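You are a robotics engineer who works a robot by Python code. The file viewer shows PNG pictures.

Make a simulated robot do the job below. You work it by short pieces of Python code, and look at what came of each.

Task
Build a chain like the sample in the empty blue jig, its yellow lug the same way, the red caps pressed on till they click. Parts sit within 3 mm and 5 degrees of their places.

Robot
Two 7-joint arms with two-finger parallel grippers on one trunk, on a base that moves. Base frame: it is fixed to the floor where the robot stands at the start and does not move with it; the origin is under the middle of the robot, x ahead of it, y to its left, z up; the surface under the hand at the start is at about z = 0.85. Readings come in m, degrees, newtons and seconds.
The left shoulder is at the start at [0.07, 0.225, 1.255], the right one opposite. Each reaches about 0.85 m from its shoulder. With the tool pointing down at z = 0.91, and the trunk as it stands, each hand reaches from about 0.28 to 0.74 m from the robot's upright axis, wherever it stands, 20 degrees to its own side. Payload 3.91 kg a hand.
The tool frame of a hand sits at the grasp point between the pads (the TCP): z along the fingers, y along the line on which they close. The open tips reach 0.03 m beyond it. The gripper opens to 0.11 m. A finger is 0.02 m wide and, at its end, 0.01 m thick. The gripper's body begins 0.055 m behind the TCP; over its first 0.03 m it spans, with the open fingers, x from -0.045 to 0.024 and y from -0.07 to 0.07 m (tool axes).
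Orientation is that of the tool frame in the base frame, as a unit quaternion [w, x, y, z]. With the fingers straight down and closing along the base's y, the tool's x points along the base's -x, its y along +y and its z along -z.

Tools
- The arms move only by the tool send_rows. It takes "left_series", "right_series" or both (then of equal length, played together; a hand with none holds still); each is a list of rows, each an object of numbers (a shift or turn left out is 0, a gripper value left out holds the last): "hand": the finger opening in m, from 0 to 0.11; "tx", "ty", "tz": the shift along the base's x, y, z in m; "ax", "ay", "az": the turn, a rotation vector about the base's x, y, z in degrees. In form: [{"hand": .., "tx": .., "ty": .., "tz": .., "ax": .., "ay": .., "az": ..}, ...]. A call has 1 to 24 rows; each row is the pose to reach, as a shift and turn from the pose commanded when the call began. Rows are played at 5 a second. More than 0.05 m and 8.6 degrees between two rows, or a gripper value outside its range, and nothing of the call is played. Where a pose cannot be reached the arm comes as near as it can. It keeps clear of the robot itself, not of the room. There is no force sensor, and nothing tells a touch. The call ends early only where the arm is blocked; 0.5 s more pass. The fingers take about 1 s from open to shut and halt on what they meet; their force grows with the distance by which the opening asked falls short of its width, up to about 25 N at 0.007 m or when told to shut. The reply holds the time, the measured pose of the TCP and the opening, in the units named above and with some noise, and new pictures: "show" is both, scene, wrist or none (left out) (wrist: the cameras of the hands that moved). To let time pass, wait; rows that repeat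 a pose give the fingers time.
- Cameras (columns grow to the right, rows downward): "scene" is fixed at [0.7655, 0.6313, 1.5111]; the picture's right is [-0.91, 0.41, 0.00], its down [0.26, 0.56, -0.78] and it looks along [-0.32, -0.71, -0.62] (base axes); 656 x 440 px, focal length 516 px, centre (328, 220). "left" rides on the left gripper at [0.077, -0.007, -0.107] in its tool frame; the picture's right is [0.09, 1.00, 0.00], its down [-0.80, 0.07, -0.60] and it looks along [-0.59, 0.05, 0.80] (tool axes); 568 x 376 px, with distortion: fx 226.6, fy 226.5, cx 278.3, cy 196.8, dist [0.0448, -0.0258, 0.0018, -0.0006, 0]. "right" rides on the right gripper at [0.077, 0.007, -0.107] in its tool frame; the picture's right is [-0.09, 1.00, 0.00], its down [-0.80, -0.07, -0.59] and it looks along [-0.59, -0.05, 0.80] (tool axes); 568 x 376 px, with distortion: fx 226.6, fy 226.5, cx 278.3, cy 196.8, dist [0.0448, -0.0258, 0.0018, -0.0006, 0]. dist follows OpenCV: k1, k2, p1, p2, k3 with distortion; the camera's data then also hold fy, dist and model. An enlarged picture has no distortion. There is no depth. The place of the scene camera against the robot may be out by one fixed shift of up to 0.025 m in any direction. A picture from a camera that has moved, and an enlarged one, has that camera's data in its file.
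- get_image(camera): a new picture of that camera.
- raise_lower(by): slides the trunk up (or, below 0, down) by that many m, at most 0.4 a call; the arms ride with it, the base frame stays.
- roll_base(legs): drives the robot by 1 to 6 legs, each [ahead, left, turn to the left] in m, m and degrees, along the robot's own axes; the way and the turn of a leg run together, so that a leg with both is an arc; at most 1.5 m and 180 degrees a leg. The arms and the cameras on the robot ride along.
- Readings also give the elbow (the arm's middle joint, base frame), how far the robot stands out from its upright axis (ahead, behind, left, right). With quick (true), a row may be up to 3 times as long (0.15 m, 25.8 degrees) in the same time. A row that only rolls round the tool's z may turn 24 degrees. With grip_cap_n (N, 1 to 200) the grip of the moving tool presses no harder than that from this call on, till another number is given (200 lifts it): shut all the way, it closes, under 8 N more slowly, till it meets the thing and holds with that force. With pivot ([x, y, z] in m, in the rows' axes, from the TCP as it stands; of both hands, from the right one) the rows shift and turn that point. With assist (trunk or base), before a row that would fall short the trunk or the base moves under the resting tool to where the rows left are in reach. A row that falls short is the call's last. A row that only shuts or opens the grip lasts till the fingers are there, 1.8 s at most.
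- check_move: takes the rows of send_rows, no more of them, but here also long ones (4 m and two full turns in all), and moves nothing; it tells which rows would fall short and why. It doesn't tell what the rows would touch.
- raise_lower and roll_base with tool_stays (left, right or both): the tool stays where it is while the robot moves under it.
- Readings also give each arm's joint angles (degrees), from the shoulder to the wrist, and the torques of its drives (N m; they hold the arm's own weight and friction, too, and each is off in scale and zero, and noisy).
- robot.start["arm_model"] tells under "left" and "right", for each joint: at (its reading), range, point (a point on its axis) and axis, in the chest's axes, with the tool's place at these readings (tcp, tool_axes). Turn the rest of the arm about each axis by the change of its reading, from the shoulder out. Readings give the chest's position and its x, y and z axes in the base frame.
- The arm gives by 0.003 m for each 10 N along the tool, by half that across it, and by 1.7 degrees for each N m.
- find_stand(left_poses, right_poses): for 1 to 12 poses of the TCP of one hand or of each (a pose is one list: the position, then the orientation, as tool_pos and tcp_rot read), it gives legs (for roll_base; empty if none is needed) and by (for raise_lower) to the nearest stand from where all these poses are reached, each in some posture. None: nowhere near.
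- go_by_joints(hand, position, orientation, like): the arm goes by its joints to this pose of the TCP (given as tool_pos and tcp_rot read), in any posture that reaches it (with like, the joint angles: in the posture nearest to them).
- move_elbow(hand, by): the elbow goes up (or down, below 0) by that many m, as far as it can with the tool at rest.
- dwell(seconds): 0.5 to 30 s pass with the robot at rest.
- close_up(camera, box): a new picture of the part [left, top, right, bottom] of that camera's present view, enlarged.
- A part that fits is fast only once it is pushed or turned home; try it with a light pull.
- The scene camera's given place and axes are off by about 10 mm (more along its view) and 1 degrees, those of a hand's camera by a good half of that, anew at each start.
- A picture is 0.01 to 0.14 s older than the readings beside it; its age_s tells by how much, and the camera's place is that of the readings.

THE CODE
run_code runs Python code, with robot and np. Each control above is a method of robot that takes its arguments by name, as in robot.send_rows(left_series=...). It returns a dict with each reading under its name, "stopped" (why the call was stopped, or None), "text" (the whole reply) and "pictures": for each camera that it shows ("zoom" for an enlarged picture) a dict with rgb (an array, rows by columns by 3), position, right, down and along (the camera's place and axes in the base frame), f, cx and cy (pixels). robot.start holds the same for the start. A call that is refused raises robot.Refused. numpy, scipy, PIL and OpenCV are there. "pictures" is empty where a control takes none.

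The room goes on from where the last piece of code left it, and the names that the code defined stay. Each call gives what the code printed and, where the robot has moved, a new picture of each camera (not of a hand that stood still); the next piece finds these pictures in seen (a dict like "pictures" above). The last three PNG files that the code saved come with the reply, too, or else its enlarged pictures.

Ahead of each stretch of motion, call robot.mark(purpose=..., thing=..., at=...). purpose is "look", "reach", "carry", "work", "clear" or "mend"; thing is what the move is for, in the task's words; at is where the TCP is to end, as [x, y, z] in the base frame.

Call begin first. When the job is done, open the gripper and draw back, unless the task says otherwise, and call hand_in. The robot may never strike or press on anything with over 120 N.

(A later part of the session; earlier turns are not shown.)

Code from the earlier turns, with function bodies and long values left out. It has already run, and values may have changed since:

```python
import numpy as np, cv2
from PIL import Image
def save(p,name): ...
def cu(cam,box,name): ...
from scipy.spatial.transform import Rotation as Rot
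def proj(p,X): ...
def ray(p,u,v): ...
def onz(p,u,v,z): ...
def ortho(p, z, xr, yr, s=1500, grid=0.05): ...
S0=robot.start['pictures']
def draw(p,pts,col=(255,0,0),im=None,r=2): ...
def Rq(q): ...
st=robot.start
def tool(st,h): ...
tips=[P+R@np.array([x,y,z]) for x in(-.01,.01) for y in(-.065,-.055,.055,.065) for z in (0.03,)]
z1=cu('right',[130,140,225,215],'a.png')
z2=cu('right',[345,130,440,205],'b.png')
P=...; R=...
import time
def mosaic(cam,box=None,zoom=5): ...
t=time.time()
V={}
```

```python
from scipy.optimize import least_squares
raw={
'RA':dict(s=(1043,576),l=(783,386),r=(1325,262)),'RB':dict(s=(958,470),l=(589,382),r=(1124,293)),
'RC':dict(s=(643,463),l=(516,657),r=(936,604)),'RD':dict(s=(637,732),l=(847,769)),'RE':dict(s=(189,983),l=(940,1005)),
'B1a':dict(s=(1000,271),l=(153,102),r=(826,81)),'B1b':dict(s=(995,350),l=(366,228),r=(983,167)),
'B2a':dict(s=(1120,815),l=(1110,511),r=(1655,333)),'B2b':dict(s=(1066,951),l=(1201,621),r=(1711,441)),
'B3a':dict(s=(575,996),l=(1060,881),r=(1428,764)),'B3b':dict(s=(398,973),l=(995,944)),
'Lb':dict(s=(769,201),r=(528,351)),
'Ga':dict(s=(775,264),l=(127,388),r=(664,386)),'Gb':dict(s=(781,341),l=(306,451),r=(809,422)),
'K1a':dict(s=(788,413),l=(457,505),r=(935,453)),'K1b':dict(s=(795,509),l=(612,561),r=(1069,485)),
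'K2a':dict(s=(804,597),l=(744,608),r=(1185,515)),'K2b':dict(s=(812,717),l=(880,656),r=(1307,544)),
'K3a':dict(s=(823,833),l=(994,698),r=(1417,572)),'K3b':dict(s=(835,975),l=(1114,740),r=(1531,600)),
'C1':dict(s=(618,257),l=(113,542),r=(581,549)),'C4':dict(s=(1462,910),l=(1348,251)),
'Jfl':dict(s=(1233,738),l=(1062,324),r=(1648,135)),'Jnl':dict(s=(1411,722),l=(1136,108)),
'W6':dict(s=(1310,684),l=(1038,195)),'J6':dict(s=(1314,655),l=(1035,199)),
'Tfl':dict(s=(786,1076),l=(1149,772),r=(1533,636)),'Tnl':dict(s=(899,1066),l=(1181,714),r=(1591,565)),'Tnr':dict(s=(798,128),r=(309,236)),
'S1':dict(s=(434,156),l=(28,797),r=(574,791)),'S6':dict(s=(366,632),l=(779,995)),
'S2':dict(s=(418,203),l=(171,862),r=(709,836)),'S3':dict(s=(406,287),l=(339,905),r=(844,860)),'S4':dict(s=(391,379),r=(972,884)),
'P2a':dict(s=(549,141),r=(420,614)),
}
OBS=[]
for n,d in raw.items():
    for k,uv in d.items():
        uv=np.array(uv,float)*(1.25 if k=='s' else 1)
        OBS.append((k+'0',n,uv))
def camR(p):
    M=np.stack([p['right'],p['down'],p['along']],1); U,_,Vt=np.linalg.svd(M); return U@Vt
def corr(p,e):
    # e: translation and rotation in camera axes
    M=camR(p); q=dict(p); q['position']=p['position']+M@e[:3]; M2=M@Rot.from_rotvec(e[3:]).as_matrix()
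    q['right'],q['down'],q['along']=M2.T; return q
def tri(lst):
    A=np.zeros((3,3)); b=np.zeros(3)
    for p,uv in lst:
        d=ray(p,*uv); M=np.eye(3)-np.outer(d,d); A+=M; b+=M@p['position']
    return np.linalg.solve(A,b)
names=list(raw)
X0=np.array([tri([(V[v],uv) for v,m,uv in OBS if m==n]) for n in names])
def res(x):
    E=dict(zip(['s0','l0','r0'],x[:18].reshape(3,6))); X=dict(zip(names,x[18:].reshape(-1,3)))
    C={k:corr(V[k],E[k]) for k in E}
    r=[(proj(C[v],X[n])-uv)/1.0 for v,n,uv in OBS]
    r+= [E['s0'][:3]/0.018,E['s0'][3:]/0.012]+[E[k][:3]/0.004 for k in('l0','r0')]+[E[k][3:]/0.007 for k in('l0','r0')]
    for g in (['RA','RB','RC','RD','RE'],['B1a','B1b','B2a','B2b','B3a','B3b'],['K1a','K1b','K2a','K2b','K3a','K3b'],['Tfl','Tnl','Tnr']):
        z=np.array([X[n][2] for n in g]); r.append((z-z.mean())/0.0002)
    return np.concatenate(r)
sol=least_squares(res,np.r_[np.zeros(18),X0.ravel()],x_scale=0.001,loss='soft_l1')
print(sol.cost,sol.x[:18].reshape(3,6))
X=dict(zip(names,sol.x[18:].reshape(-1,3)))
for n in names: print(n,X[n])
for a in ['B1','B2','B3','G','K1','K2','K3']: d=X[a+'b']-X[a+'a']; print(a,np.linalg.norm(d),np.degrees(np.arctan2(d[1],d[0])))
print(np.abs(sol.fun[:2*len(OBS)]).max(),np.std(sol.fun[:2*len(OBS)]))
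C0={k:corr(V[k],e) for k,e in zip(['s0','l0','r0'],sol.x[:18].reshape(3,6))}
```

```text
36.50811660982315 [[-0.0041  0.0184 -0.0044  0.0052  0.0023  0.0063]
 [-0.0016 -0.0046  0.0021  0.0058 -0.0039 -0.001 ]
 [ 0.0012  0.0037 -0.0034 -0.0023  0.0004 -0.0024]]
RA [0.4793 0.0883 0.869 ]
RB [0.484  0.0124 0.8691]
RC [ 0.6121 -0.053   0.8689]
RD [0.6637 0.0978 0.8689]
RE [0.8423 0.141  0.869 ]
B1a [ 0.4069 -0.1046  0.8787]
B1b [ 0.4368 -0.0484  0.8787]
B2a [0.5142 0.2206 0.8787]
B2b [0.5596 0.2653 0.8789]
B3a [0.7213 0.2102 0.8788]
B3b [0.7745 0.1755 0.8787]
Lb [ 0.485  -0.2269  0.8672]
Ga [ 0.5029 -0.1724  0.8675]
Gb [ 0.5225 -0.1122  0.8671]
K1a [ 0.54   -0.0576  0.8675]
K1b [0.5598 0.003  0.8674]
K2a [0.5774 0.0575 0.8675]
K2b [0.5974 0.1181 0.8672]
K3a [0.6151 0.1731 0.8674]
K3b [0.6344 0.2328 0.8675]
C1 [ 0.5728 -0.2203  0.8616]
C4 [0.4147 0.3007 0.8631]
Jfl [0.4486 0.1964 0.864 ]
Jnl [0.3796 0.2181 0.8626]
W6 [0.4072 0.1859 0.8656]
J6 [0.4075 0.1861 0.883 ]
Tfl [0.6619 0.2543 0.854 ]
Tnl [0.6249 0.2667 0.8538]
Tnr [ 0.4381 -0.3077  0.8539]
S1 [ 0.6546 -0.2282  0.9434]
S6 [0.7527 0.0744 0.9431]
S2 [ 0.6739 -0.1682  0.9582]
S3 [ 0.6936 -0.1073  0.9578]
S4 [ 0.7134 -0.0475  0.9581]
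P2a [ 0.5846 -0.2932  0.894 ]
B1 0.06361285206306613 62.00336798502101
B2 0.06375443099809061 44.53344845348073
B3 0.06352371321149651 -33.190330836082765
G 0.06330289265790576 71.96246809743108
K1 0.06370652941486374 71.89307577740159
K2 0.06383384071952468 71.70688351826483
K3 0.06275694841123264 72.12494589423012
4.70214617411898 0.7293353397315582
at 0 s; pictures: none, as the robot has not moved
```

```python
s=C0['s0']
def S(u,v,z): return onz(s,u*1.25,v*1.25,z)
X['P1a']=S(1019,125,0.894); X['P1b']=S(1114,91,0.894); X['P2b']=S(453,113,0.894)
X['RF']=S(1238,140,0.869); X['C2']=S(1355,377,0.8625); X['C3']=S(1437,581,0.8625); X['J1']=S(1159,206,0.883); X['W1']=S(1158,232,0.8656)
for n in ['P1a','P1b','P2a','P2b','RF','C2','C3','J1','W1']: print(n,X[n])
print('P1 bases',S(1018,185,0.855),S(1113,150,0.855))
for a in['P1','P2']: d=X[a+'b']-X[a+'a']; print(a,np.linalg.norm(d),np.degrees(np.arctan2(d[1],d[0])))
print('table corners',S(1265,75,0.851),S(1708,1055,0.851),S(274,142,0.851))
print('recess',[S(*uv,0.8635) for uv in [(1153,292),(1202,289),(1189,404),(1242,402),(1206,459),(1261,455),(1252,599),(1311,595)]])
print('jig',[S(*uv,0.8635) for uv in [(1084,213),(1216,205),(1233,738),(1411,722)]])
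def Rdown(yaw):
    return Rot.from_euler('z',yaw,degrees=True).as_matrix()@np.diag([-1.,1,-1])
def quat(R):
    q=Rot.from_matrix(R).as_quat(); return [float(q[3]),float(q[0]),float(q[1]),float(q[2])]
def chk(h,pos,R,state=None):
    P0,R0=tool(state or st,h); d=np.array(pos)-P0; a=Rot.from_matrix(R@R0.T).as_rotvec(degrees=True)
    row=dict(zip(['tx','ty','tz','ax','ay','az'],map(float,np.r_[d,a])))
    return robot.check_move(**{h+'_series':[row]})
for h,n,yaw in [('right','RF',-18),('right','C2',-18),('left','C3',-18),('left','RE',-18),('left','RD',-18),('right','J1',-18),('left','J1',-18),('right','J6',-18),('left','J6',-18)]:
    r=chk(h,[X[n][0],X[n][1],0.885],Rdown(yaw)); print(h,n,r['text'])
```

```text
P1a [ 0.3493 -0.2008  0.894 ]
P1b [ 0.2862 -0.2097  0.894 ]
P2a [ 0.5846 -0.2932  0.894 ]
P2b [ 0.6244 -0.3425  0.894 ]
RF [ 0.2279 -0.1701  0.869 ]
C2 [0.2792 0.0257 0.8625]
C3 [0.3239 0.1568 0.8625]
J1 [ 0.3098 -0.1153  0.883 ]
W1 [ 0.3088 -0.116   0.8656]
P1 bases [ 0.3493 -0.2004  0.855 ] [ 0.2851 -0.2092  0.855 ]
P1 0.06371634332415749 -171.9153530518158
P2 0.06339558940407512 -51.09172576200485
table corners [ 0.1607 -0.248   0.851 ] [0.3656 0.3803 0.851 ] [ 0.7146 -0.4254  0.851 ]
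recess [array([ 0.3352, -0.0737,  0.8635]), array([ 0.3114, -0.0654,  0.8635]), array([0.3626, 0.0104, 0.8635]), array([0.339 , 0.0198, 0.8635]), array([0.375 , 0.0477, 0.8635]), array([0.3506, 0.056 , 0.8635]), array([0.4023, 0.1333, 0.8635]), array([0.3783, 0.1418, 0.8635])]
jig [array([ 0.3346, -0.1505,  0.8635]), array([ 0.2668, -0.1272,  0.8635]), array([0.449 , 0.1958, 0.8635]), array([0.3802, 0.2186, 0.8635])]
right RF right hand would fall short: row 1 (row 1: joint 5, 7 at its end (1 is at the shoulder); short by 0.247 m and 11.0 degrees; the last pose is in reach with the trunk moved by 0.05 m; with assist the robot looks for a place from which the rows are in reach)
right C2 right hand would fall short: row 1 (row 1: joint 5, 7 at its end (1 is at the shoulder); short by 0.279 m and 13.0 degrees; another posture of the arm reaches the last pose; with assist the robot looks for a place from which the rows are in reach)
left C3 every row is in reach
left RE left hand would fall short: row 1 (row 1: joint 3 at its end (1 is at the shoulder); short by 0.2 m and 8.0 degrees; no clear posture reaches the last pose from here; it does with the base 0.2 m ahead and 0.0 to the left; with assist the robot looks for a place from which the rows are in reach)
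left RD left hand would fall short: row 1 (row 1: joint 3 at its end (1 is at the shoulder); short by 0.007 m and 0.0 degrees; another posture of the arm reaches the last pose; with assist the robot looks for a place from which the rows are in reach)
right J1 right hand would fall short: row 1 (row 1: joint 5, 7 at its end (1 is at the shoulder); short by 0.199 m and 11.0 degrees; another posture of the arm reaches the last pose; with assist the robot looks for a place from which the rows are in reach)
left J1 left hand would fall short: row 1 (row 1: joint 5, 7 at its end (1 is at the shoulder); short by 0.148 m and 5.0 degrees; another posture of the arm reaches the last pose; with assist the robot looks for a place from which the rows are in reach)
right J6 right hand would fall short: row 1 (row 1: joint 5, 7 at its end (1 is at the shoulder); short by 0.293 m and 12.0 degrees; no clear posture reaches the last pose from here; it does with the base 0.071 m ahead and 0.071 to the left; it does with the tool turned by [14.0, -5.0, 0.0] degrees about the base axes; with assist the robot looks for a place from which the rows are in reach)
left J6 every row is in reach
at 0 s; pictures: scene
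```

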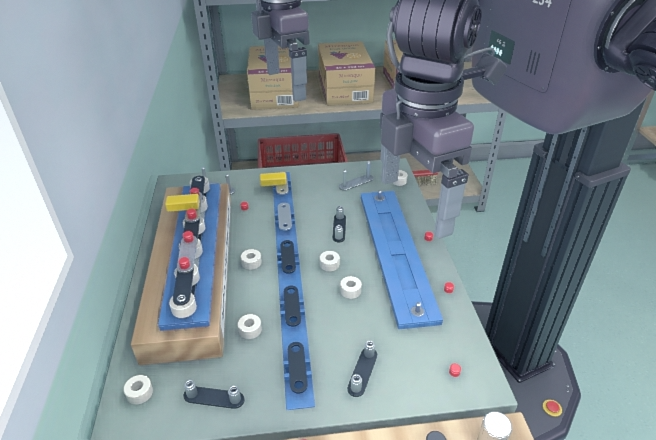

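```python
AM=robot.start['arm_model']; print(AM['left'])
def rodr(a,t):
    K=np.array([[0,-a[2],a[1]],[a[2],0,-a[0]],[-a[1],a[0],0]]); return np.eye(3)+np.sin(t)*K+(1-np.cos(t))*K@K
MOD={}
for h in AM:
    m=AM[h]; ax=np.array(m['axis']); ax/=np.linalg.norm(ax,axis=1)[:,None]
    T=np.array(m['tool_axes']).T; U,_,Vt=np.linalg.svd(T)
    MOD[h]=dict(at=np.array(m['at']),ax=ax,pt=np.array(m['point']),tcp=np.array(m['tcp']),T=U@Vt,rng=np.array(m['range']))
def fk(h,q,full=False):
    m=MOD[h]; R=np.eye(3); t=np.zeros(3); A=[];Pp=[]
    for i in range(7):
        A.append(R@m['ax'][i]); Pp.append(R@m['pt'][i]+t)
        Ri=rodr(m['ax'][i],np.radians(q[i]-m['at'][i])); ti=m['pt'][i]-Ri@m['pt'][i]
        t=R@ti+t; R=R@Ri
    p=R@m['tcp']+t; Rt=R@m['T']
    return (p,Rt,np.array(A),np.array(Pp)) if full else (p,Rt)
def ik(h,p,R,q0,it=80,margin=0,center=0.0):
    m=MOD[h]; lo,hi=m['rng'][:,0]+margin,m['rng'][:,1]-margin; q=np.clip(np.array(q0,float),lo,hi)
    for k in range(it):
        pp,Rt,A,Pp=fk(h,q,True)
        e=np.r_[p-pp,0.2*cv2.Rodrigues(R@Rt.T)[0].ravel()]
        if np.linalg.norm(e)<2e-4 and (center==0 or k>it-10): break
        J=np.r_[np.cross(A,pp-Pp).T,0.2*A.T]
        free=np.ones(7,bool)
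        for _ in range(3):
            Jf=J*free; Ji=Jf.T@np.linalg.inv(Jf@Jf.T+1e-4*np.eye(6)); dq=np.degrees(Ji@e)
            if center and k<it-10:
                mid=(lo+hi)/2; hw=(hi-lo)/2; g=-np.sign(q-mid)*np.abs((q-mid)/hw)**5*center*free
                dq+=(np.eye(7)-np.linalg.pinv(Jf)@Jf)@g
            bad=((q<=lo)&(dq<0))|((q>=hi)&(dq>0))
            if not bad.any(): break
            free&=~bad
        dq*=min(1,20/max(1e-9,np.abs(dq).max())); q=np.clip(q+dq,lo,hi)
    pp,Rt=fk(h,q); e=np.r_[p-pp,0.2*cv2.Rodrigues(R@Rt.T)[0].ravel()]
    return q,np.linalg.norm(e)
for h in MOD:
    print(h,fk(h,np.zeros(7),True))
def sols(h,pos,R,chest,n=25,yawb=0):
    Rb=Rot.from_euler('z',yawb,degrees=True).as_matrix()
    rs=np.random.RandomState(0); m=MOD[h]; out=[]
    for i in range(n):
        q,e=ik(h,Rb.T@(np.array(pos)-chest),Rb.T@R,rs.uniform(m['rng'][:,0],m['rng'][:,1]),center=10)
        if e<1e-3 and not any(np.abs(q-o).max()<15 for o in out): out.append(q)
    return out
ch=np.array([0.0047,0,1.255])
for h,pos in [('right',[0.33,-0.05,0.90]),('right',[0.6,-0.3,0.89]),('left',[0.38,0.1,0.9])]:
    for yaw in(-18,72,162,-108):
        for q in sols(h,pos,Rdown(yaw),ch): print(h,pos,yaw,q.round(0),(fk(h,q,True)[3][3]+ch).round(2))
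```

```text
{'at': [136.39, 41.7, -121.32, 105.06, -83.82, 32.24, 145.72], 'range': [[-66.0, 170.0], [-23.0, 147.0], [-147.0, 147.0], [2.0, 144.0], [-84.0, 84.0], [-115.0, 115.0], [-172.0, 172.0]], 'point': [[0.0648, 0.1546, 0.0005], [0.0648, 0.2246, 0.0005], [0.1109, 0.2844, 0.0494], [0.234, 0.4113, 0.1646], [0.4213, 0.196, 0.1505], [0.4548, 0.2186, 0.0873], [0.4552, 0.2186, 0.0323]], 'axis': [[0.0, -1.0, -0.0004], [-0.7269, -0.0002, 0.6867], [-0.5128, -0.665, -0.543], [0.3836, 0.3884, -0.8379], [-0.6948, -0.4764, -0.5389], [-0.5636, 0.826, -0.0036], [-0.0073, -0.0006, 1.0]], 'slides': [False, False, False, False, False, False, False], 'tcp': [0.4562, 0.2187, -0.1027], 'tool_axes': [[-1.0, -0.0005, -0.0073], [-0.0005, 1.0, 0.0006], [0.0073, 0.0006, -1.0]]}
left (array([ 0.0685,  0.2249, -0.8495]), array([[-1.    , -0.0002,  0.0042],
       [-0.0002,  1.    ,  0.0004],
       [-0.0042,  0.0004, -1.    ]]), array([[ 0.    , -1.    , -0.0004],
       [ 1.    ,  0.0001,  0.0042],
       [-0.0042, -0.0004,  1.    ],
       [ 0.0001, -1.    , -0.0004],
       [ 1.    ,  0.0001,  0.0042],
       [ 0.0001, -1.    , -0.0004],
       [-0.0042, -0.0004,  1.    ]]), array([[ 0.0648,  0.1546,  0.0005],
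       [ 0.0648,  0.2246,  0.0005],
       [ 0.0652,  0.2246, -0.0894],
       [ 0.0861,  0.2247, -0.2994],
       [ 0.0674,  0.2248, -0.5845],
       [ 0.0677,  0.2248, -0.6595],
       [ 0.0679,  0.2248, -0.7145]]))
right (array([ 0.0685, -0.2251, -0.8497]), array([[-1.    , -0.0001,  0.0043],
       [-0.0001,  1.    ,  0.0005],
       [-0.0043,  0.0005, -1.    ]]), array([[ 0.    , -1.    , -0.0004],
       [-1.    ,  0.    , -0.0042],
       [ 0.0042,  0.0004, -1.    ],
       [ 0.    , -1.    , -0.0004],
       [-1.    , -0.    , -0.0043],
       [ 0.    , -1.    , -0.0005],
       [ 0.0043,  0.0005, -1.    ]]), array([[ 0.0648, -0.1554,  0.0004],
       [ 0.0648, -0.2254,  0.0004],
       [ 0.0652, -0.2254, -0.0897],
       [ 0.0861, -0.2254, -0.2996],
       [ 0.0674, -0.2252, -0.5847],
       [ 0.0677, -0.2252, -0.6597],
       [ 0.068 , -0.2251, -0.7147]]))
right [0.33, -0.05, 0.9] -18 [ 103.   17. -122.  119.  -60.   -2. -153.] [ 0.36 -0.29  1.31]
right [0.33, -0.05, 0.9] -18 [  -7.    4.  -34.  123.    0. -115.   52.] [ 0.05 -0.24  0.96]
right [0.33, -0.05, 0.9] 72 [  -7.    4.  -34.  123.   -0. -115.  -38.] [ 0.05 -0.24  0.96]
right [0.33, -0.05, 0.9] 162 [  -7.    4.  -34.  123.   -0. -115. -128.] [ 0.05 -0.24  0.96]
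right [0.33, -0.05, 0.9] 162 [  96.   20. -115.  119.  -67.   -6.   24.] [ 0.36 -0.31  1.28]
right [0.33, -0.05, 0.9] -108 [  -7.    4.  -34.  123.    0. -115.  142.] [ 0.05 -0.24  0.96]
right [0.33, -0.05, 0.9] -108 [  96.   20. -115.  119.  -67.   -6.  -66.] [ 0.36 -0.31  1.28]
right [0.6, -0.3, 0.89] -18 [  33.    4.    9.   70.   -9. -104.   17.] [ 0.25 -0.25  1.02]
right [0.6, -0.3, 0.89] -18 [  35.    2.   16.   68.  -31. -104.   34.] [ 0.26 -0.24  1.02]
right [0.6, -0.3, 0.89] -18 [  35.    7.   -5.   67.   36. -104.  -18.] [ 0.26 -0.26  1.02]
right [0.6, -0.3, 0.89] -18 [  88.  -16.  110.   55.   72.   10. -113.] [ 0.36 -0.16  1.24]
right [0.6, -0.3, 0.89] -18 [  33.    5.    2.   70.   14. -104.   -0.] [ 0.25 -0.25  1.02]
right [0.6, -0.3, 0.89] 72 [ 97. -13. 130.  61.  58.  24. 145.] [ 0.37 -0.18  1.28]
right [0.6, -0.3, 0.89] 72 [  35.    3.   15.   68.  -29. -104.  -58.] [ 0.26 -0.24  1.02]
right [0.6, -0.3, 0.89] 72 [  33.    4.   10.   70.  -10. -104.  -72.] [ 0.25 -0.25  1.02]
right [0.6, -0.3, 0.89] 72 [  87.   32. -108.   54.  -73.    9.   42.] [ 0.33 -0.37  1.24]
right [0.6, -0.3, 0.89] 162 [  40.    8.  -13.   58.   63. -106.  140.] [ 0.28 -0.27  1.04]
right [0.6, -0.3, 0.89] 162 [  87.   32. -108.   54.  -73.    9.  -48.] [ 0.33 -0.37  1.24]
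right [0.6, -0.3, 0.89] 162 [ 91. -15. 116.  56.  68.  15.  64.] [ 0.36 -0.16  1.25]
right [0.6, -0.3, 0.89] 162 [  39.    2.   23.   61.  -55. -106. -127.] [ 0.27 -0.24  1.04]
right [0.6, -0.3, 0.89] -108 [  91.   31. -117.   56.  -68.   15. -134.] [ 0.34 -0.37  1.25]
right [0.6, -0.3, 0.89] -108 [ 89. -16. 113.  55.  70.  12. -24.] [ 0.36 -0.16  1.24]
right [0.6, -0.3, 0.89] -108 [  33.    6.   -0.   69.   22. -104.   83.] [ 0.25 -0.26  1.02]
right [0.6, -0.3, 0.89] -108 [  33.    5.    5.   70.    6. -104.   95.] [ 0.25 -0.25  1.02]
right [0.6, -0.3, 0.89] -108 [  34.    3.   14.   69.  -22. -104.  117.] [ 0.25 -0.25  1.02]
left [0.38, 0.1, 0.9] -18 [  -4.    1.  -22.  119.   -0. -115.    4.] [0.07 0.22 0.95]
left [0.38, 0.1, 0.9] 72 [  -4.    1.  -22.  119.   -0. -115.   94.] [0.07 0.22 0.95]
left [0.38, 0.1, 0.9] 72 [  96.   30. -116.  114.  -67.   -4. -116.] [0.34 0.36 1.28]
left [0.38, 0.1, 0.9] 162 [  95.   31. -114.  114.  -69.   -5.  -26.] [0.34 0.36 1.27]
left [0.38, 0.1, 0.9] 162 [  -5.   -2.  -18.  119.   -9. -115. -172.] [0.06 0.21 0.96]
left [0.38, 0.1, 0.9] -108 [  95.   31. -114.  114.  -69.   -5.   64.] [0.34 0.36 1.27]
left [0.38, 0.1, 0.9] -108 [  -4.    1.  -22.  119.   -0. -115.  -86.] [0.07 0.22 0.95]
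at 0 s; pictures: none, as the robot has not moved
```

```python
from scipy.ndimage import gaussian_filter1d, map_coordinates
ST=dict(robot.start); LOG=[]
# commanded poses: position, yaw (continuous), tilt (rotvec, base axes, deg), gap
CMD={h:dict(p=np.array(ST[h+'_tool_pos']),yaw=0.0,tilt=np.zeros(3),gap=0.11) for h in('left','right')}
def Rof(yaw,tilt): return Rot.from_rotvec(tilt,degrees=True).as_matrix()@Rdown(yaw)
def dense(c,wps,rnd):
    pts=[np.r_[c['p'],c['yaw'],c['tilt'],c['gap']]]
    for w in wps:
        l=pts[-1]; pts.append(np.r_[w.get('p',l[:3]),w.get('yaw',l[3]),w.get('tilt',l[4:7]),w.get('gap',l[7])])
    out=[pts[0]]
    for a,b,w in zip(pts[:-1],pts[1:],wps):
        cost=max(np.linalg.norm(b[:3]-a[:3])/w.get('v',0.04),np.hypot(b[3]-a[3],np.linalg.norm(b[4:7]-a[4:7]))/7.6,abs(b[7]-a[7])/0.02,0.05)
        n=max(1,int(round(cost*40))); out+=[a+(b-a)*k/n for k in range(1,n+1)]
    D=np.array(out)
    if rnd and len(wps)>1:
        k=int(rnd*40*4)+1; k=min(k,len(D)-1)
        E=np.r_[2*D[0]-D[k:0:-1],D,2*D[-1]-D[-2:-k-2:-1]]
        D=gaussian_filter1d(E,rnd*40,axis=0,mode='nearest')[k:-k]; D[0]=pts[0]; D[-1]=pts[-1]
    return D
def sample(D,n):
    r=min(0.5,1.2/n); t=np.linspace(0,1,401); v=np.minimum(1,np.minimum(t,1-t)/r+0.15); s=np.r_[0,np.cumsum((v[1:]+v[:-1])/2)]; s/=s[-1]
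    ss=np.interp(np.arange(1,n+1)/n,t,s)*(len(D)-1)
    return np.stack([np.interp(ss,np.arange(len(D)),D[:,j]) for j in range(D.shape[1])],1)
def mkrows(c,A,withgap):
    R0=Rof(c['yaw'],c['tilt']); rows=[]
    for a in A:
        rv=Rot.from_matrix(Rof(a[3],a[4:7])@R0.T).as_rotvec(degrees=True)
        row=dict(zip(['tx','ty','tz','ax','ay','az'],map(float,np.r_[a[:3]-c['p'],rv])))
        if withgap: row['hand']=float(np.clip(a[7],0,0.11))
        rows.append(row)
    return rows
def plan(rnd=0.6,n=None,**wp):
    Ds={h:dense(CMD[h],w,rnd) for h,w in wp.items()}
    if n is None: n=max(int(np.ceil((len(D)-1)/40+1.0)) for D in Ds.values())
    return {h:sample(D,n) for h,D in Ds.items()}
def test(rnd=0.6,**wp):
    A=plan(rnd,**wp); n=len(next(iter(A.values())))
    idx=np.unique(np.linspace(0,n-1,min(n,24)).round().astype(int))
    r=robot.check_move(**{h+'_series':mkrows(CMD[h],a[idx],False) for h,a in A.items()}); print(n,'rows:',r['text']); return r
def upd(r):
    ST.update({k:v for k,v in r.items() if k!='pictures'})
def go(rnd=0.6,n=None,hold=0,extra={},**wp):
    A=plan(rnd,n,**wp)
    if hold: A={h:np.r_[a,[a[-1]]*hold] for h,a in A.items()}
    n=len(next(iter(A.values()))); k=int(np.ceil(n/24))
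    for idx in np.array_split(np.arange(n),k):
        r=robot.send_rows(**{h+'_series':mkrows(CMD[h],a[idx],any('gap' in w for w in wp[h])) for h,a in A.items()},**extra)
        upd(r)
        if r['stopped']: print('STOPPED',r['stopped'],r['text']); return r
        for h,a in A.items():
            e=a[idx[-1]]; CMD[h]=dict(p=e[:3].copy(),yaw=float(e[3]),tilt=e[4:7].copy(),gap=float(e[7]))
    for h in A: report(h)
    return r
def report(h):
    P,R=tool(ST,h); c=CMD[h]; rv=Rot.from_matrix(R@Rof(c['yaw'],c['tilt']).T).as_rotvec(degrees=True)
    LOG.append((h,ST['t'],dict(c),P,R,ST[h+'_joint angles'],ST[h+'_joint torques']))
    print(h,'t',ST['t'],'cmd',c['p'],round(c['yaw'],1),'err mm',((P-c['p'])*1000).round(1),'deg',rv.round(2),'gap',ST[h+'_finger_gap'],'\n   q',ST[h+'_joint angles'],'tau',ST[h+'_joint torques'])
def mark(purpose,thing,at): robot.mark(purpose=purpose,thing=thing,at=[float(v) for v in at])
P1c=(X['P1a']+X['P1b'])/2
test(right=[dict(p=[P1c[0],P1c[1],0.97],yaw=98)])
test(right=[dict(p=[P1c[0],P1c[1],0.97],yaw=98),dict(p=[P1c[0],P1c[1],0.89]),dict(p=[P1c[0],P1c[1],0.96]),dict(p=[0.338,-0.025,0.96],yaw=162),dict(p=[0.338,-0.025,0.90])])
test(right=[dict(p=[0.6045,-0.318,0.97],yaw=39),dict(p=[0.6045,-0.318,0.89]),dict(p=[0.6045,-0.318,0.97]),dict(p=[0.377,0.095,0.97],yaw=162),dict(p=[0.377,0.095,0.90])])
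```

```text
14 rows: every row is in reach
28 rows: every row is in reach
30 rows: every row is in reach
at 0 s; pictures: scene
```

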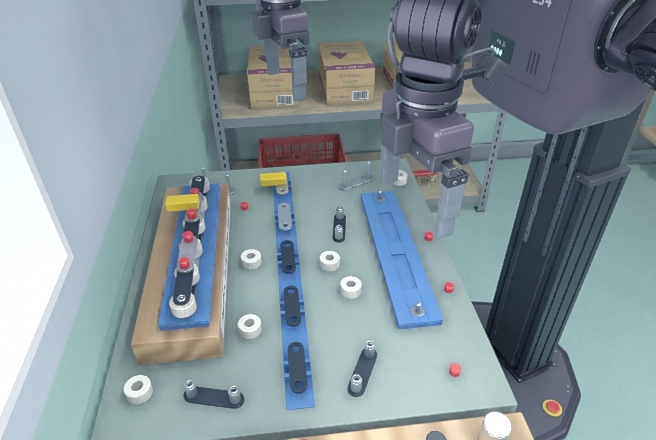

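```python
mark('reach','pin plate',[P1c[0],P1c[1],0.89])
r=go(right=[dict(p=[P1c[0],P1c[1],0.96],yaw=98,gap=0.092)])
print(r['text'])
def snap(name,h,box=None,zoom=4):
    v=mosaic(h,box,zoom); V[name]=v
    if h!='scene':
        v['tool']=tool(ST,h); v['cmd']=dict(CMD[h]); v['gap']=ST[h+'_finger_gap']; v['base']=ST['robot x, y, heading']
        P,R=v['tool']; print(name,'mount by reading',R.T@(v['position']-P),R.T@v['along'])
    return v
v=snap('r1','right',[60,0,500,270]); save(v,'a.png')
```

```text
right t 3.9 cmd [ 0.3177 -0.2052  0.96  ] 98.0 err mm [-1.1 -0.8 -0.3] deg [-0.08 -0.09 -0.13] gap 0.092 
   q [118.2, 54.7, -128.8, 138.4, -68.3, -0.7, 70.2] tau [11.56, -3.27, 5.1, -1.16, 0.02, 0.24, 0.13]
t: 3.9
left_tool_pos: [0.4661, 0.2193, 1.1479]
left_tcp_rot: [-0.001, 0.0, 1.0, 0.0]
left_finger_gap: 0.11
left_joint angles: [136.3, 41.5, -121.3, 104.8, -83.9, 32.4, 145.6]
left_joint torques: [14.49, -2.86, 5.78, -4.16, -0.11, 0.07, 0.23]
left_elbow: [0.2386, 0.4092, 1.4169]
right_tool_pos: [0.3166, -0.206, 0.9597]
right_tcp_rot: [0.0, 0.754, -0.657, 0.001]
right_finger_gap: 0.092
right_joint angles: [118.2, 54.7, -128.8, 138.4, -68.3, -0.7, 70.2]
right_joint torques: [11.56, -3.27, 5.1, -1.16, 0.02, 0.24, 0.13]
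right_elbow: [0.2399, -0.4597, 1.3286]
right joints allow a turn about the tool's z of: [100.0, -240.0]
trunk travel left (down, up): [-0.75, 0.19]
robot x, y, heading: [-0.0007, 0.0018, 0.1]
stands out: [0.518, 0.265, 0.489, 0.536]
chest position: [0.0048, 0.0002, 1.2541]
chest axes: [[1.0, 0.0, -0.0036], [0.0, 1.0, 0.0002], [0.0036, -0.0002, 1.0]]
r1 mount by reading [ 0.0772  0.0068 -0.1053] [-0.5924 -0.0509  0.8042]
at 4 s; pictures: scene, right, a.png
```

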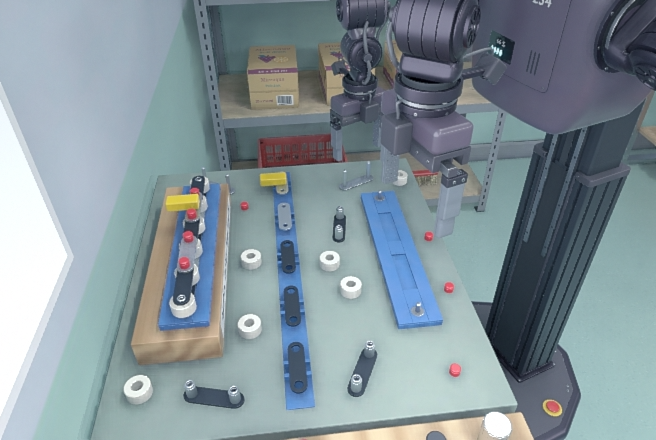

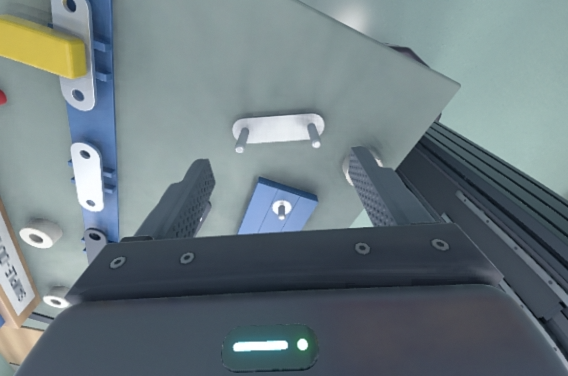

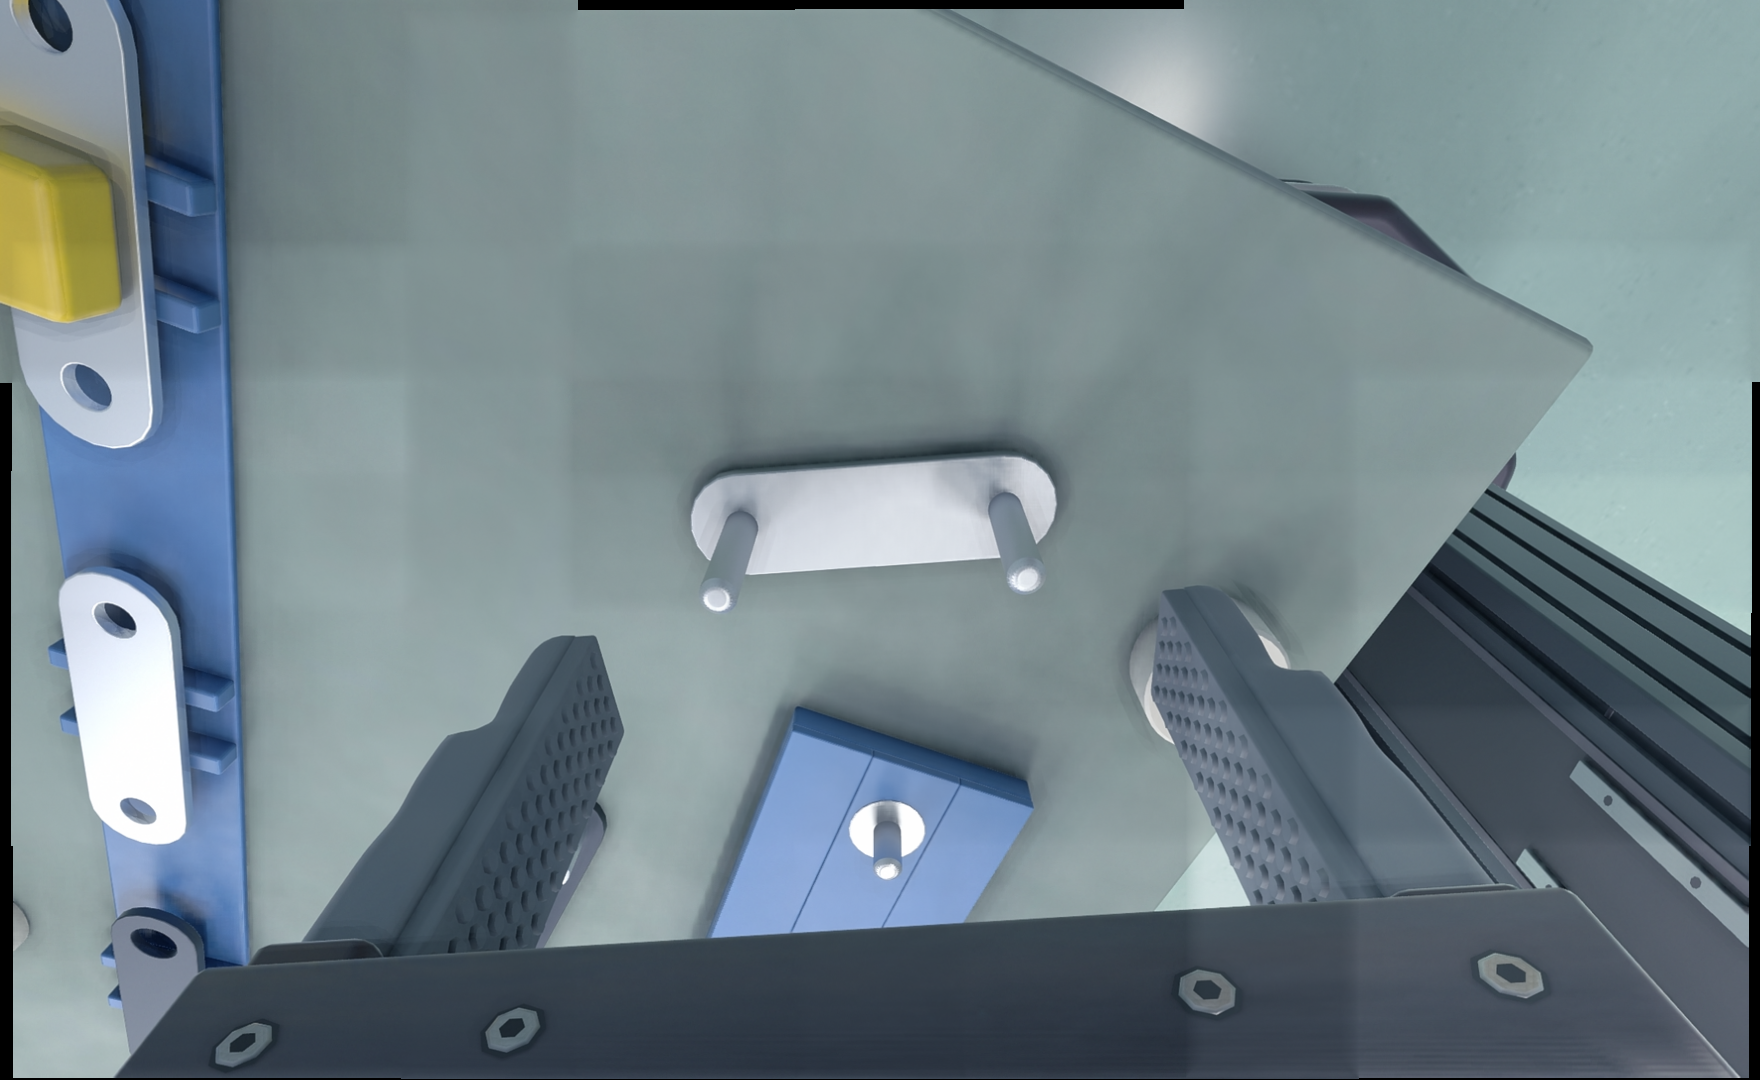

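```python
def samp(v,P):
    uv=proj(v,P); im=v.get('g')
    if im is None:
        im=cv2.GaussianBlur(v['rgb'].astype(np.float32),(0,0),0.8); v['g']=im
    sh=uv.shape[:-1]; u=uv.reshape(-1,2).astype(np.float32)
    u2=u.reshape(sh[0],-1,2)
    return cv2.remap(im,u2[...,0],u2[...,1],cv2.INTER_CUBIC,borderMode=cv2.BORDER_CONSTANT,borderValue=(np.nan,)*3).reshape(*sh,3)
def fitc(v,Xc,r,rng=0.002,pol=0,arc=None,fixr=False,iters=3):
    c=np.array(Xc,float); a=np.radians(np.arange(0,360,4.)) if arc is None else np.radians(np.arange(arc[0],arc[1],3.))
    D=np.stack([np.cos(a),np.sin(a),0*a],1)
    for it in range(iters):
        rg=max(rng/(2**it),0.0005); t=np.arange(-rg,rg+1e-9,0.00005)
        I=samp(v,c+D[:,None,:]*(r+t)[None,:,None]); G=np.nan_to_num(np.gradient(gaussian_filter1d(I,2,axis=1),axis=1))
        g=np.linalg.norm(G,axis=2) if pol==0 else (pol*G.sum(2)).clip(0)
        k=g.argmax(1); w=g.max(1); ok=(k>0)&(k<len(t)-1)&(w>0.25*np.percentile(w,60))
        if ok.sum()<8: return c,r,0,np.zeros((0,3))
        Q=(c+D*(r+t[k])[:,None])[ok]
        f=lambda x:(np.linalg.norm(Q[:,:2]-x[:2]/1000,axis=1)*1000-(r*1000 if fixr else x[2]))
        s=least_squares(f,np.r_[c[:2],r]*1000,loss='cauchy',f_scale=0.3 if it==0 else 0.12)
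        c[:2]=s.x[:2]/1000
        if not fixr: r=s.x[2]/1000
    inl=np.abs(s.fun)<0.15
    return c,r,inl.sum()/len(a),Q[inl]
def crop(v,Xc,half=0.014,out=150,pts=None,z=None):
    # top-down patch around Xc (up = +x)
    t=np.linspace(half,-half,out); Y,Xx=np.meshgrid(Xc[1]+t,Xc[0]+t)
    uv=proj(v,np.stack([Xx,Y,np.full_like(Y,Xc[2])],-1)).astype(np.float32)
    im=cv2.remap(v['rgb'],uv[...,0],uv[...,1],cv2.INTER_CUBIC)
    if pts is not None:
        for q in pts:
            im[int(np.clip(round((half-(q[0]-Xc[0]))/(2*half)*(out-1)),0,out-1)),int(np.clip(round((half-(q[1]-Xc[1]))/(2*half)*(out-1)),0,out-1))]=(255,0,0)
    return im
def sheet(ims,name,cols=8):
    h,w=ims[0].shape[:2]; rows=(len(ims)+cols-1)//cols; S_=np.zeros((rows*h,min(cols,len(ims))*w,3),np.uint8)
    for i,m in enumerate(ims): S_[i//cols*h:(i//cols+1)*h,i%cols*w:(i%cols+1)*w]=m
    Image.fromarray(S_).save(name)
def lab(im,t): cv2.putText(im,t,(2,12),0,0.42,(255,255,0),1,cv2.LINE_AA); return im
for k,n in (('l0','left'),('r0','right')):
    V[k]['tool']=tool(robot.start,n); V[k]['gap']=robot.start[n+'_finger_gap']; V[k]['cmd']=dict(p=V[k]['tool'][0],yaw=0,tilt=np.zeros(3),gap=.11)
def rad0(n):
    return {'R':0.0178,'B':0.0042,'K':0.0066,'G':0.0044,'L':0.0044,'C':0.0065,'W':0.011}.get(n[0])
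ims=[]
for i,(vn,n,uv) in enumerate(OBS):
    if rad0(n) is None: continue
    v=C0[vn]; c0=onz(v,*uv,X[n][2]); c,r,q,Q=fitc(v,c0,rad0(n),0.0012)
    ims.append(lab(crop(v,c,rad0(n)*1.9 if n[0]!='R' else 0.022,150,Q),'%s %s %.2f %.2f'%(vn,n,r*1000,q)))
sheet(ims,'a.png',10)
```

```text
at 4 s; pictures: a.png
```

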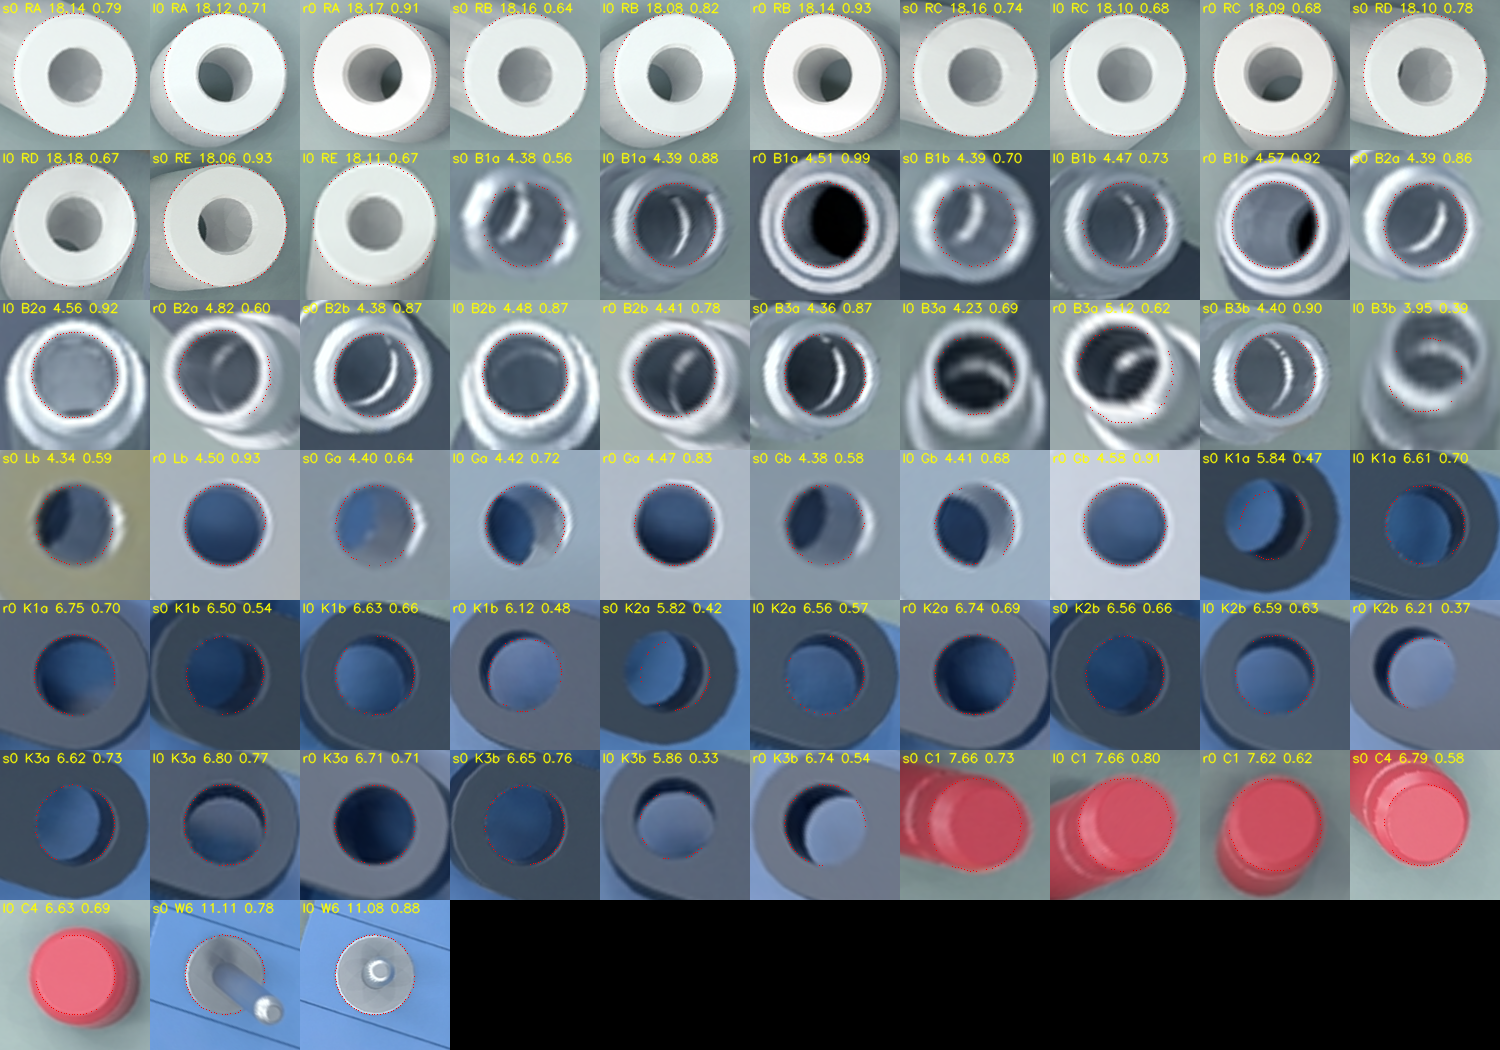

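```python
from scipy.spatial import ConvexHull
DIM=dict(zt=851.0,p=63.6,w=12.2,t=3.6,rR=18.2,hR=18.0,rp=3.3,hp=43.0,rb=7.0,hb=23.5,rn=5.8,hn=27.7,rc=7.7,hc=12.0,zs=863.8,
         jw=36.0,jl=186.0,zj=863.5,rw=11.1,tw=1.0,hj=883.0,recw=12.8,recl=44.6,lw=13.0,l0=-10.0,l1=45.0,lh=17.0)
_a=np.radians(np.arange(0,360,7.5)); _c,_s=np.cos(_a),np.sin(_a)
def ring(r,z,x=0): return np.stack([x+r*_c,r*_s,np.full(len(_a),z)],1)
_b=np.radians(np.arange(-90,90.1,7.5))
def stad(w,z,p):
    h=np.stack([p/2+w*np.cos(_b),w*np.sin(_b),np.full(len(_b),z)],1); return np.r_[h,h*[-1,-1,1]]
def box(x0,x1,y0,y1,z0,z1): return np.array([[x,y,z] for x in(x0,x1) for y in(y0,y1) for z in(z0,z1)],float)
def rbox(x0,x1,y0,y1,z0,z1,c):
    return np.r_[box(x0,x1,y0+c,y1-c,z0+c,z1-c),box(x0+c,x1-c,y0,y1,z0+c,z1-c),box(x0+c,x1-c,y0+c,y1-c,z0,z1)]
def cyl(r,z0,z1,c=0.5,x=0,cb=None):
    cb=c if cb is None else cb
    return np.r_[ring(r-cb,z0,x),ring(r,z0+cb+1e-3,x),ring(r,z1-c-1e-3,x),ring(r-c,z1,x)]
def plate(d,c=0.3): return np.r_[stad(d['w']-c,0,d['p']),stad(d['w'],c,d['p']),stad(d['w'],d['t']-c,d['p']),stad(d['w']-c,d['t'],d['p'])]
def model(k,d):
    # list of (points mm, use for fitting)
    h=d['p']/2
    if k=='R': return [(cyl(d['rR'],0,d['hR'],0.7),1)]
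    if k=='C': return [(cyl(d['rc'],0,d['hc'],1.0,cb=0.5),1)]
    if k in'KG': return [(plate(d),1)]
    if k=='L': return [(plate(d),1),(rbox(-d['lw'],d['lw'],-d['l1'],-d['l0'],d['t'],d['t']+d['lh'],1.5),0)]
    if k=='P': return [(plate(d),1)]+[(cyl(d['rp'],d['t'],d['hp'],1.2,s*h,cb=0),1) for s in(-1,1)]
    if k=='B': return [(plate(d),1)]+[(cyl(d['rb'],d['t'],d['hb'],0.8,s*h,cb=0),1) for s in(-1,1)]+[(cyl(d['rn'],d['hb'],d['hn'],0.6,s*h,cb=0),1) for s in(-1,1)]
    if k=='J':
        t=d['zj']-d['zt']
        return [(box(-d['jl'],d['jl'],-d['jw'],d['jw'],0,t),1)]+[(cyl(d['rw'],t,t+d['tw'],0.1,s*5*h,cb=0),1) for s in(-1,1)]+[(cyl(d['rp'],t+d['tw'],d['hj']-d['zt'],1.2,s*5*h,cb=0),1) for s in(-1,1)]
def place(pts,pose):
    # pose: x,y,z (mm), yaw, [roll, pitch] (deg)
    R=Rot.from_euler('xyz',[pose[4] if len(pose)>4 else 0,pose[5] if len(pose)>5 else 0,pose[3]],degrees=True).as_matrix()
    return (pts@R.T+np.array(pose[:3]))/1000
def grip_occ(P,R,gap):
    g=gap*500; out=[]
    for s in(-1,1):
        out+=[box(-11,11,s*(g-.7),s*(g+11.5),-5,31),box(-13,13,s*(g-.7),s*(g+18),-60,8),box(-16,16,s*(g-2),s*(g+24),-70,-40)]
    out.append(box(-45,26,-72,72,-90,-52))
    return [P+o@R.T/1000 for o in out]
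def hidden(cam,Q,eqs,eps):
    hid=np.zeros(len(Q),bool)
    for E in eqs:
        a=E[:,:3]@cam+E[:,3]-eps; b=Q@E[:,:3].T+E[:,3]-eps; den=b-a
        with np.errstate(divide='ignore',invalid='ignore'): t=-a/den
        t0=np.where(den<0,t,0).max(1).clip(0); t1=np.where(den>0,t,1).min(1).clip(None,1)
        hid|=(t0<t1)&~((den==0)&(a>0)).any(1)
    return hid
def heq(P): return np.unique(ConvexHull(P).equations.round(7),axis=0)
def img(v):
    if 'g' not in v: v['g']=cv2.GaussianBlur(v['rgb'].astype(np.float32),(0,0),0.8)
    return v['g']
def outline(v,comps,occ,step=5):
    eqs=[heq(P) for P,_ in comps]; out=[]
    for ci,(P,use) in enumerate(comps):
        if not use or ((P-v['position'])@v['along']).min()<0.02: continue
        uv=proj(v,P); H=ConvexHull(uv).vertices; I,J=H,np.roll(H,-1); d=uv[J]-uv[I]; L=np.linalg.norm(d,axis=1); cs=np.r_[0,np.cumsum(L)]
        s=np.arange(step/2,cs[-1],step); k=np.searchsorted(cs,s)-1; f=(s-cs[k])/L[k]
        Q=P[I[k]]*(1-f)[:,None]+P[J[k]]*f[:,None]; n=np.stack([d[k,1],-d[k,0]],1)/L[k,None]; q=proj(v,Q)
        Hh,W=v['rgb'].shape[:2]; ok=(q[:,0]>18)&(q[:,0]<W-18)&(q[:,1]>18)&(q[:,1]<Hh-18)
        if not ok.any(): continue
        ok&=~hidden(v['position'],Q,occ,0.0004)&~hidden(v['position'],Q,[e for j,e in enumerate(eqs) if j!=ci],-0.00003)
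        out.append((ci,I[k][ok],J[k][ok],f[ok],n[ok],q[ok],(Q[ok]-v['position'])@v['along']/v['f']*1000))
    return out
def search(v,q,n,mmpx,rng):
    if len(q)==0: return q,np.zeros(0,bool)
    R_=max(3.0,rng/np.median(mmpx)); t=np.arange(-R_,R_+.01,0.25); tg=np.stack([-n[:,1],n[:,0]],1); I=0
    for o in(-1.5,0,1.5):
        u=(q[:,None,:]+n[:,None,:]*t[None,:,None]+o*tg[:,None,:]).astype(np.float32); I=I+cv2.remap(img(v),u[...,0],u[...,1],cv2.INTER_CUBIC)/3
    g=np.linalg.norm(np.gradient(gaussian_filter1d(I,2,axis=1),axis=1),axis=2)*4
    pk=np.zeros_like(g); pk[:,1:-1]=np.where((g[:,1:-1]>=g[:,:-2])&(g[:,1:-1]>g[:,2:]),g[:,1:-1],0)
    sc=np.sqrt(pk)*np.exp(-0.5*(t/R_)**2); k=sc.argmax(1)
    return q+n*t[k][:,None],pk[np.arange(len(k)),k]>2.5
def efit(items,x0,rngs=(2.5,1.2,0.6,0.4),prior=None):
    # items: (view, func(x)->comps, occluder equations)
    x=np.array(x0,float)
    for rng in rngs:
        M=[]
        for v,fn,occ in items:
            m=[]
            for ci,I,J,f,n,q,mm in outline(v,fn(x),occ):
                e,ok=search(v,q,n,mm,rng)
                if ok.any(): m.append((ci,I[ok],J[ok],f[ok],n[ok],e[ok],mm[ok]))
            M.append(m)
        if sum(len(a[1]) for m in M for a in m)<10: return x,None
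        def rs(x):
            r=[]
            for (v,fn,occ),m in zip(items,M):
                if not m: continue
                cs=fn(x)
                for ci,I,J,f,n,e,mm in m:
                    P=cs[ci][0]; r.append(((proj(v,P[I]*(1-f)[:,None]+P[J]*f[:,None])-e)*n).sum(1)*mm)
            if prior is not None: r.append(prior(x))
            return np.concatenate(r)
        s=least_squares(lambda d:rs(x+d),np.zeros(len(x)),loss='cauchy',f_scale=max(rng/4,0.1),diff_step=None,max_nfev=30); x=x+s.x
    inl=np.abs(s.fun)<0.25
    try: sd=np.sqrt(np.diag(np.linalg.inv(s.jac.T@s.jac)))*0.1*3
    except Exception: sd=np.full(len(x),99.)
    return x,dict(n=len(s.fun),inl=inl.mean(),rms=np.sqrt(np.mean(s.fun[inl]**2)),sd=sd,M=M)
def overlay(v,comps,occ=[],im=None,col=(255,0,0),step=5):
    im=v['rgb'].copy() if im is None else im
    for o in outline(v,comps,occ,step):
        for q in o[5]: cv2.circle(im,(int(q[0]*16),int(q[1]*16)),14,col,-1,cv2.LINE_AA,4)
    return im
OBJ={}
for n in ['RA','RB','RC','RD','RE','RF','C1','C2','C3','C4']: OBJ[n]=np.r_[X[n][:2]*1000,DIM['zt'],0]
for n in ['B1','B2','B3','P1','P2','G','K1','K2','K3']:
    d=X[n+'b']-X[n+'a']; OBJ[n]=np.r_[(X[n+'a']+X[n+'b'])[:2]*500,DIM['zt'] if n[0] in'BP' else DIM['zs'],np.degrees(np.arctan2(d[1],d[0]))]
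OBJ['L']=np.r_[X['Lb'][:2]*1000-31.8*np.array([.311,.95]),DIM['zs'],71.9]
OBJ['J']=np.r_[(X['W1']+X['W6'])[:2]*500,DIM['zt'],71.9]
def comps(n,pose=None,d=None): return [(place(P,OBJ[n] if pose is None else pose),u) for P,u in model(n[0],d or DIM)]
C0['r1']=corr(V['r1'],sol.x[12:18])
im=None
for n in OBJ: im=overlay(C0['r1'],comps(n),im=im)
Image.fromarray(im).save('a.png')
```

```text
at 4 s; pictures: a.png
```

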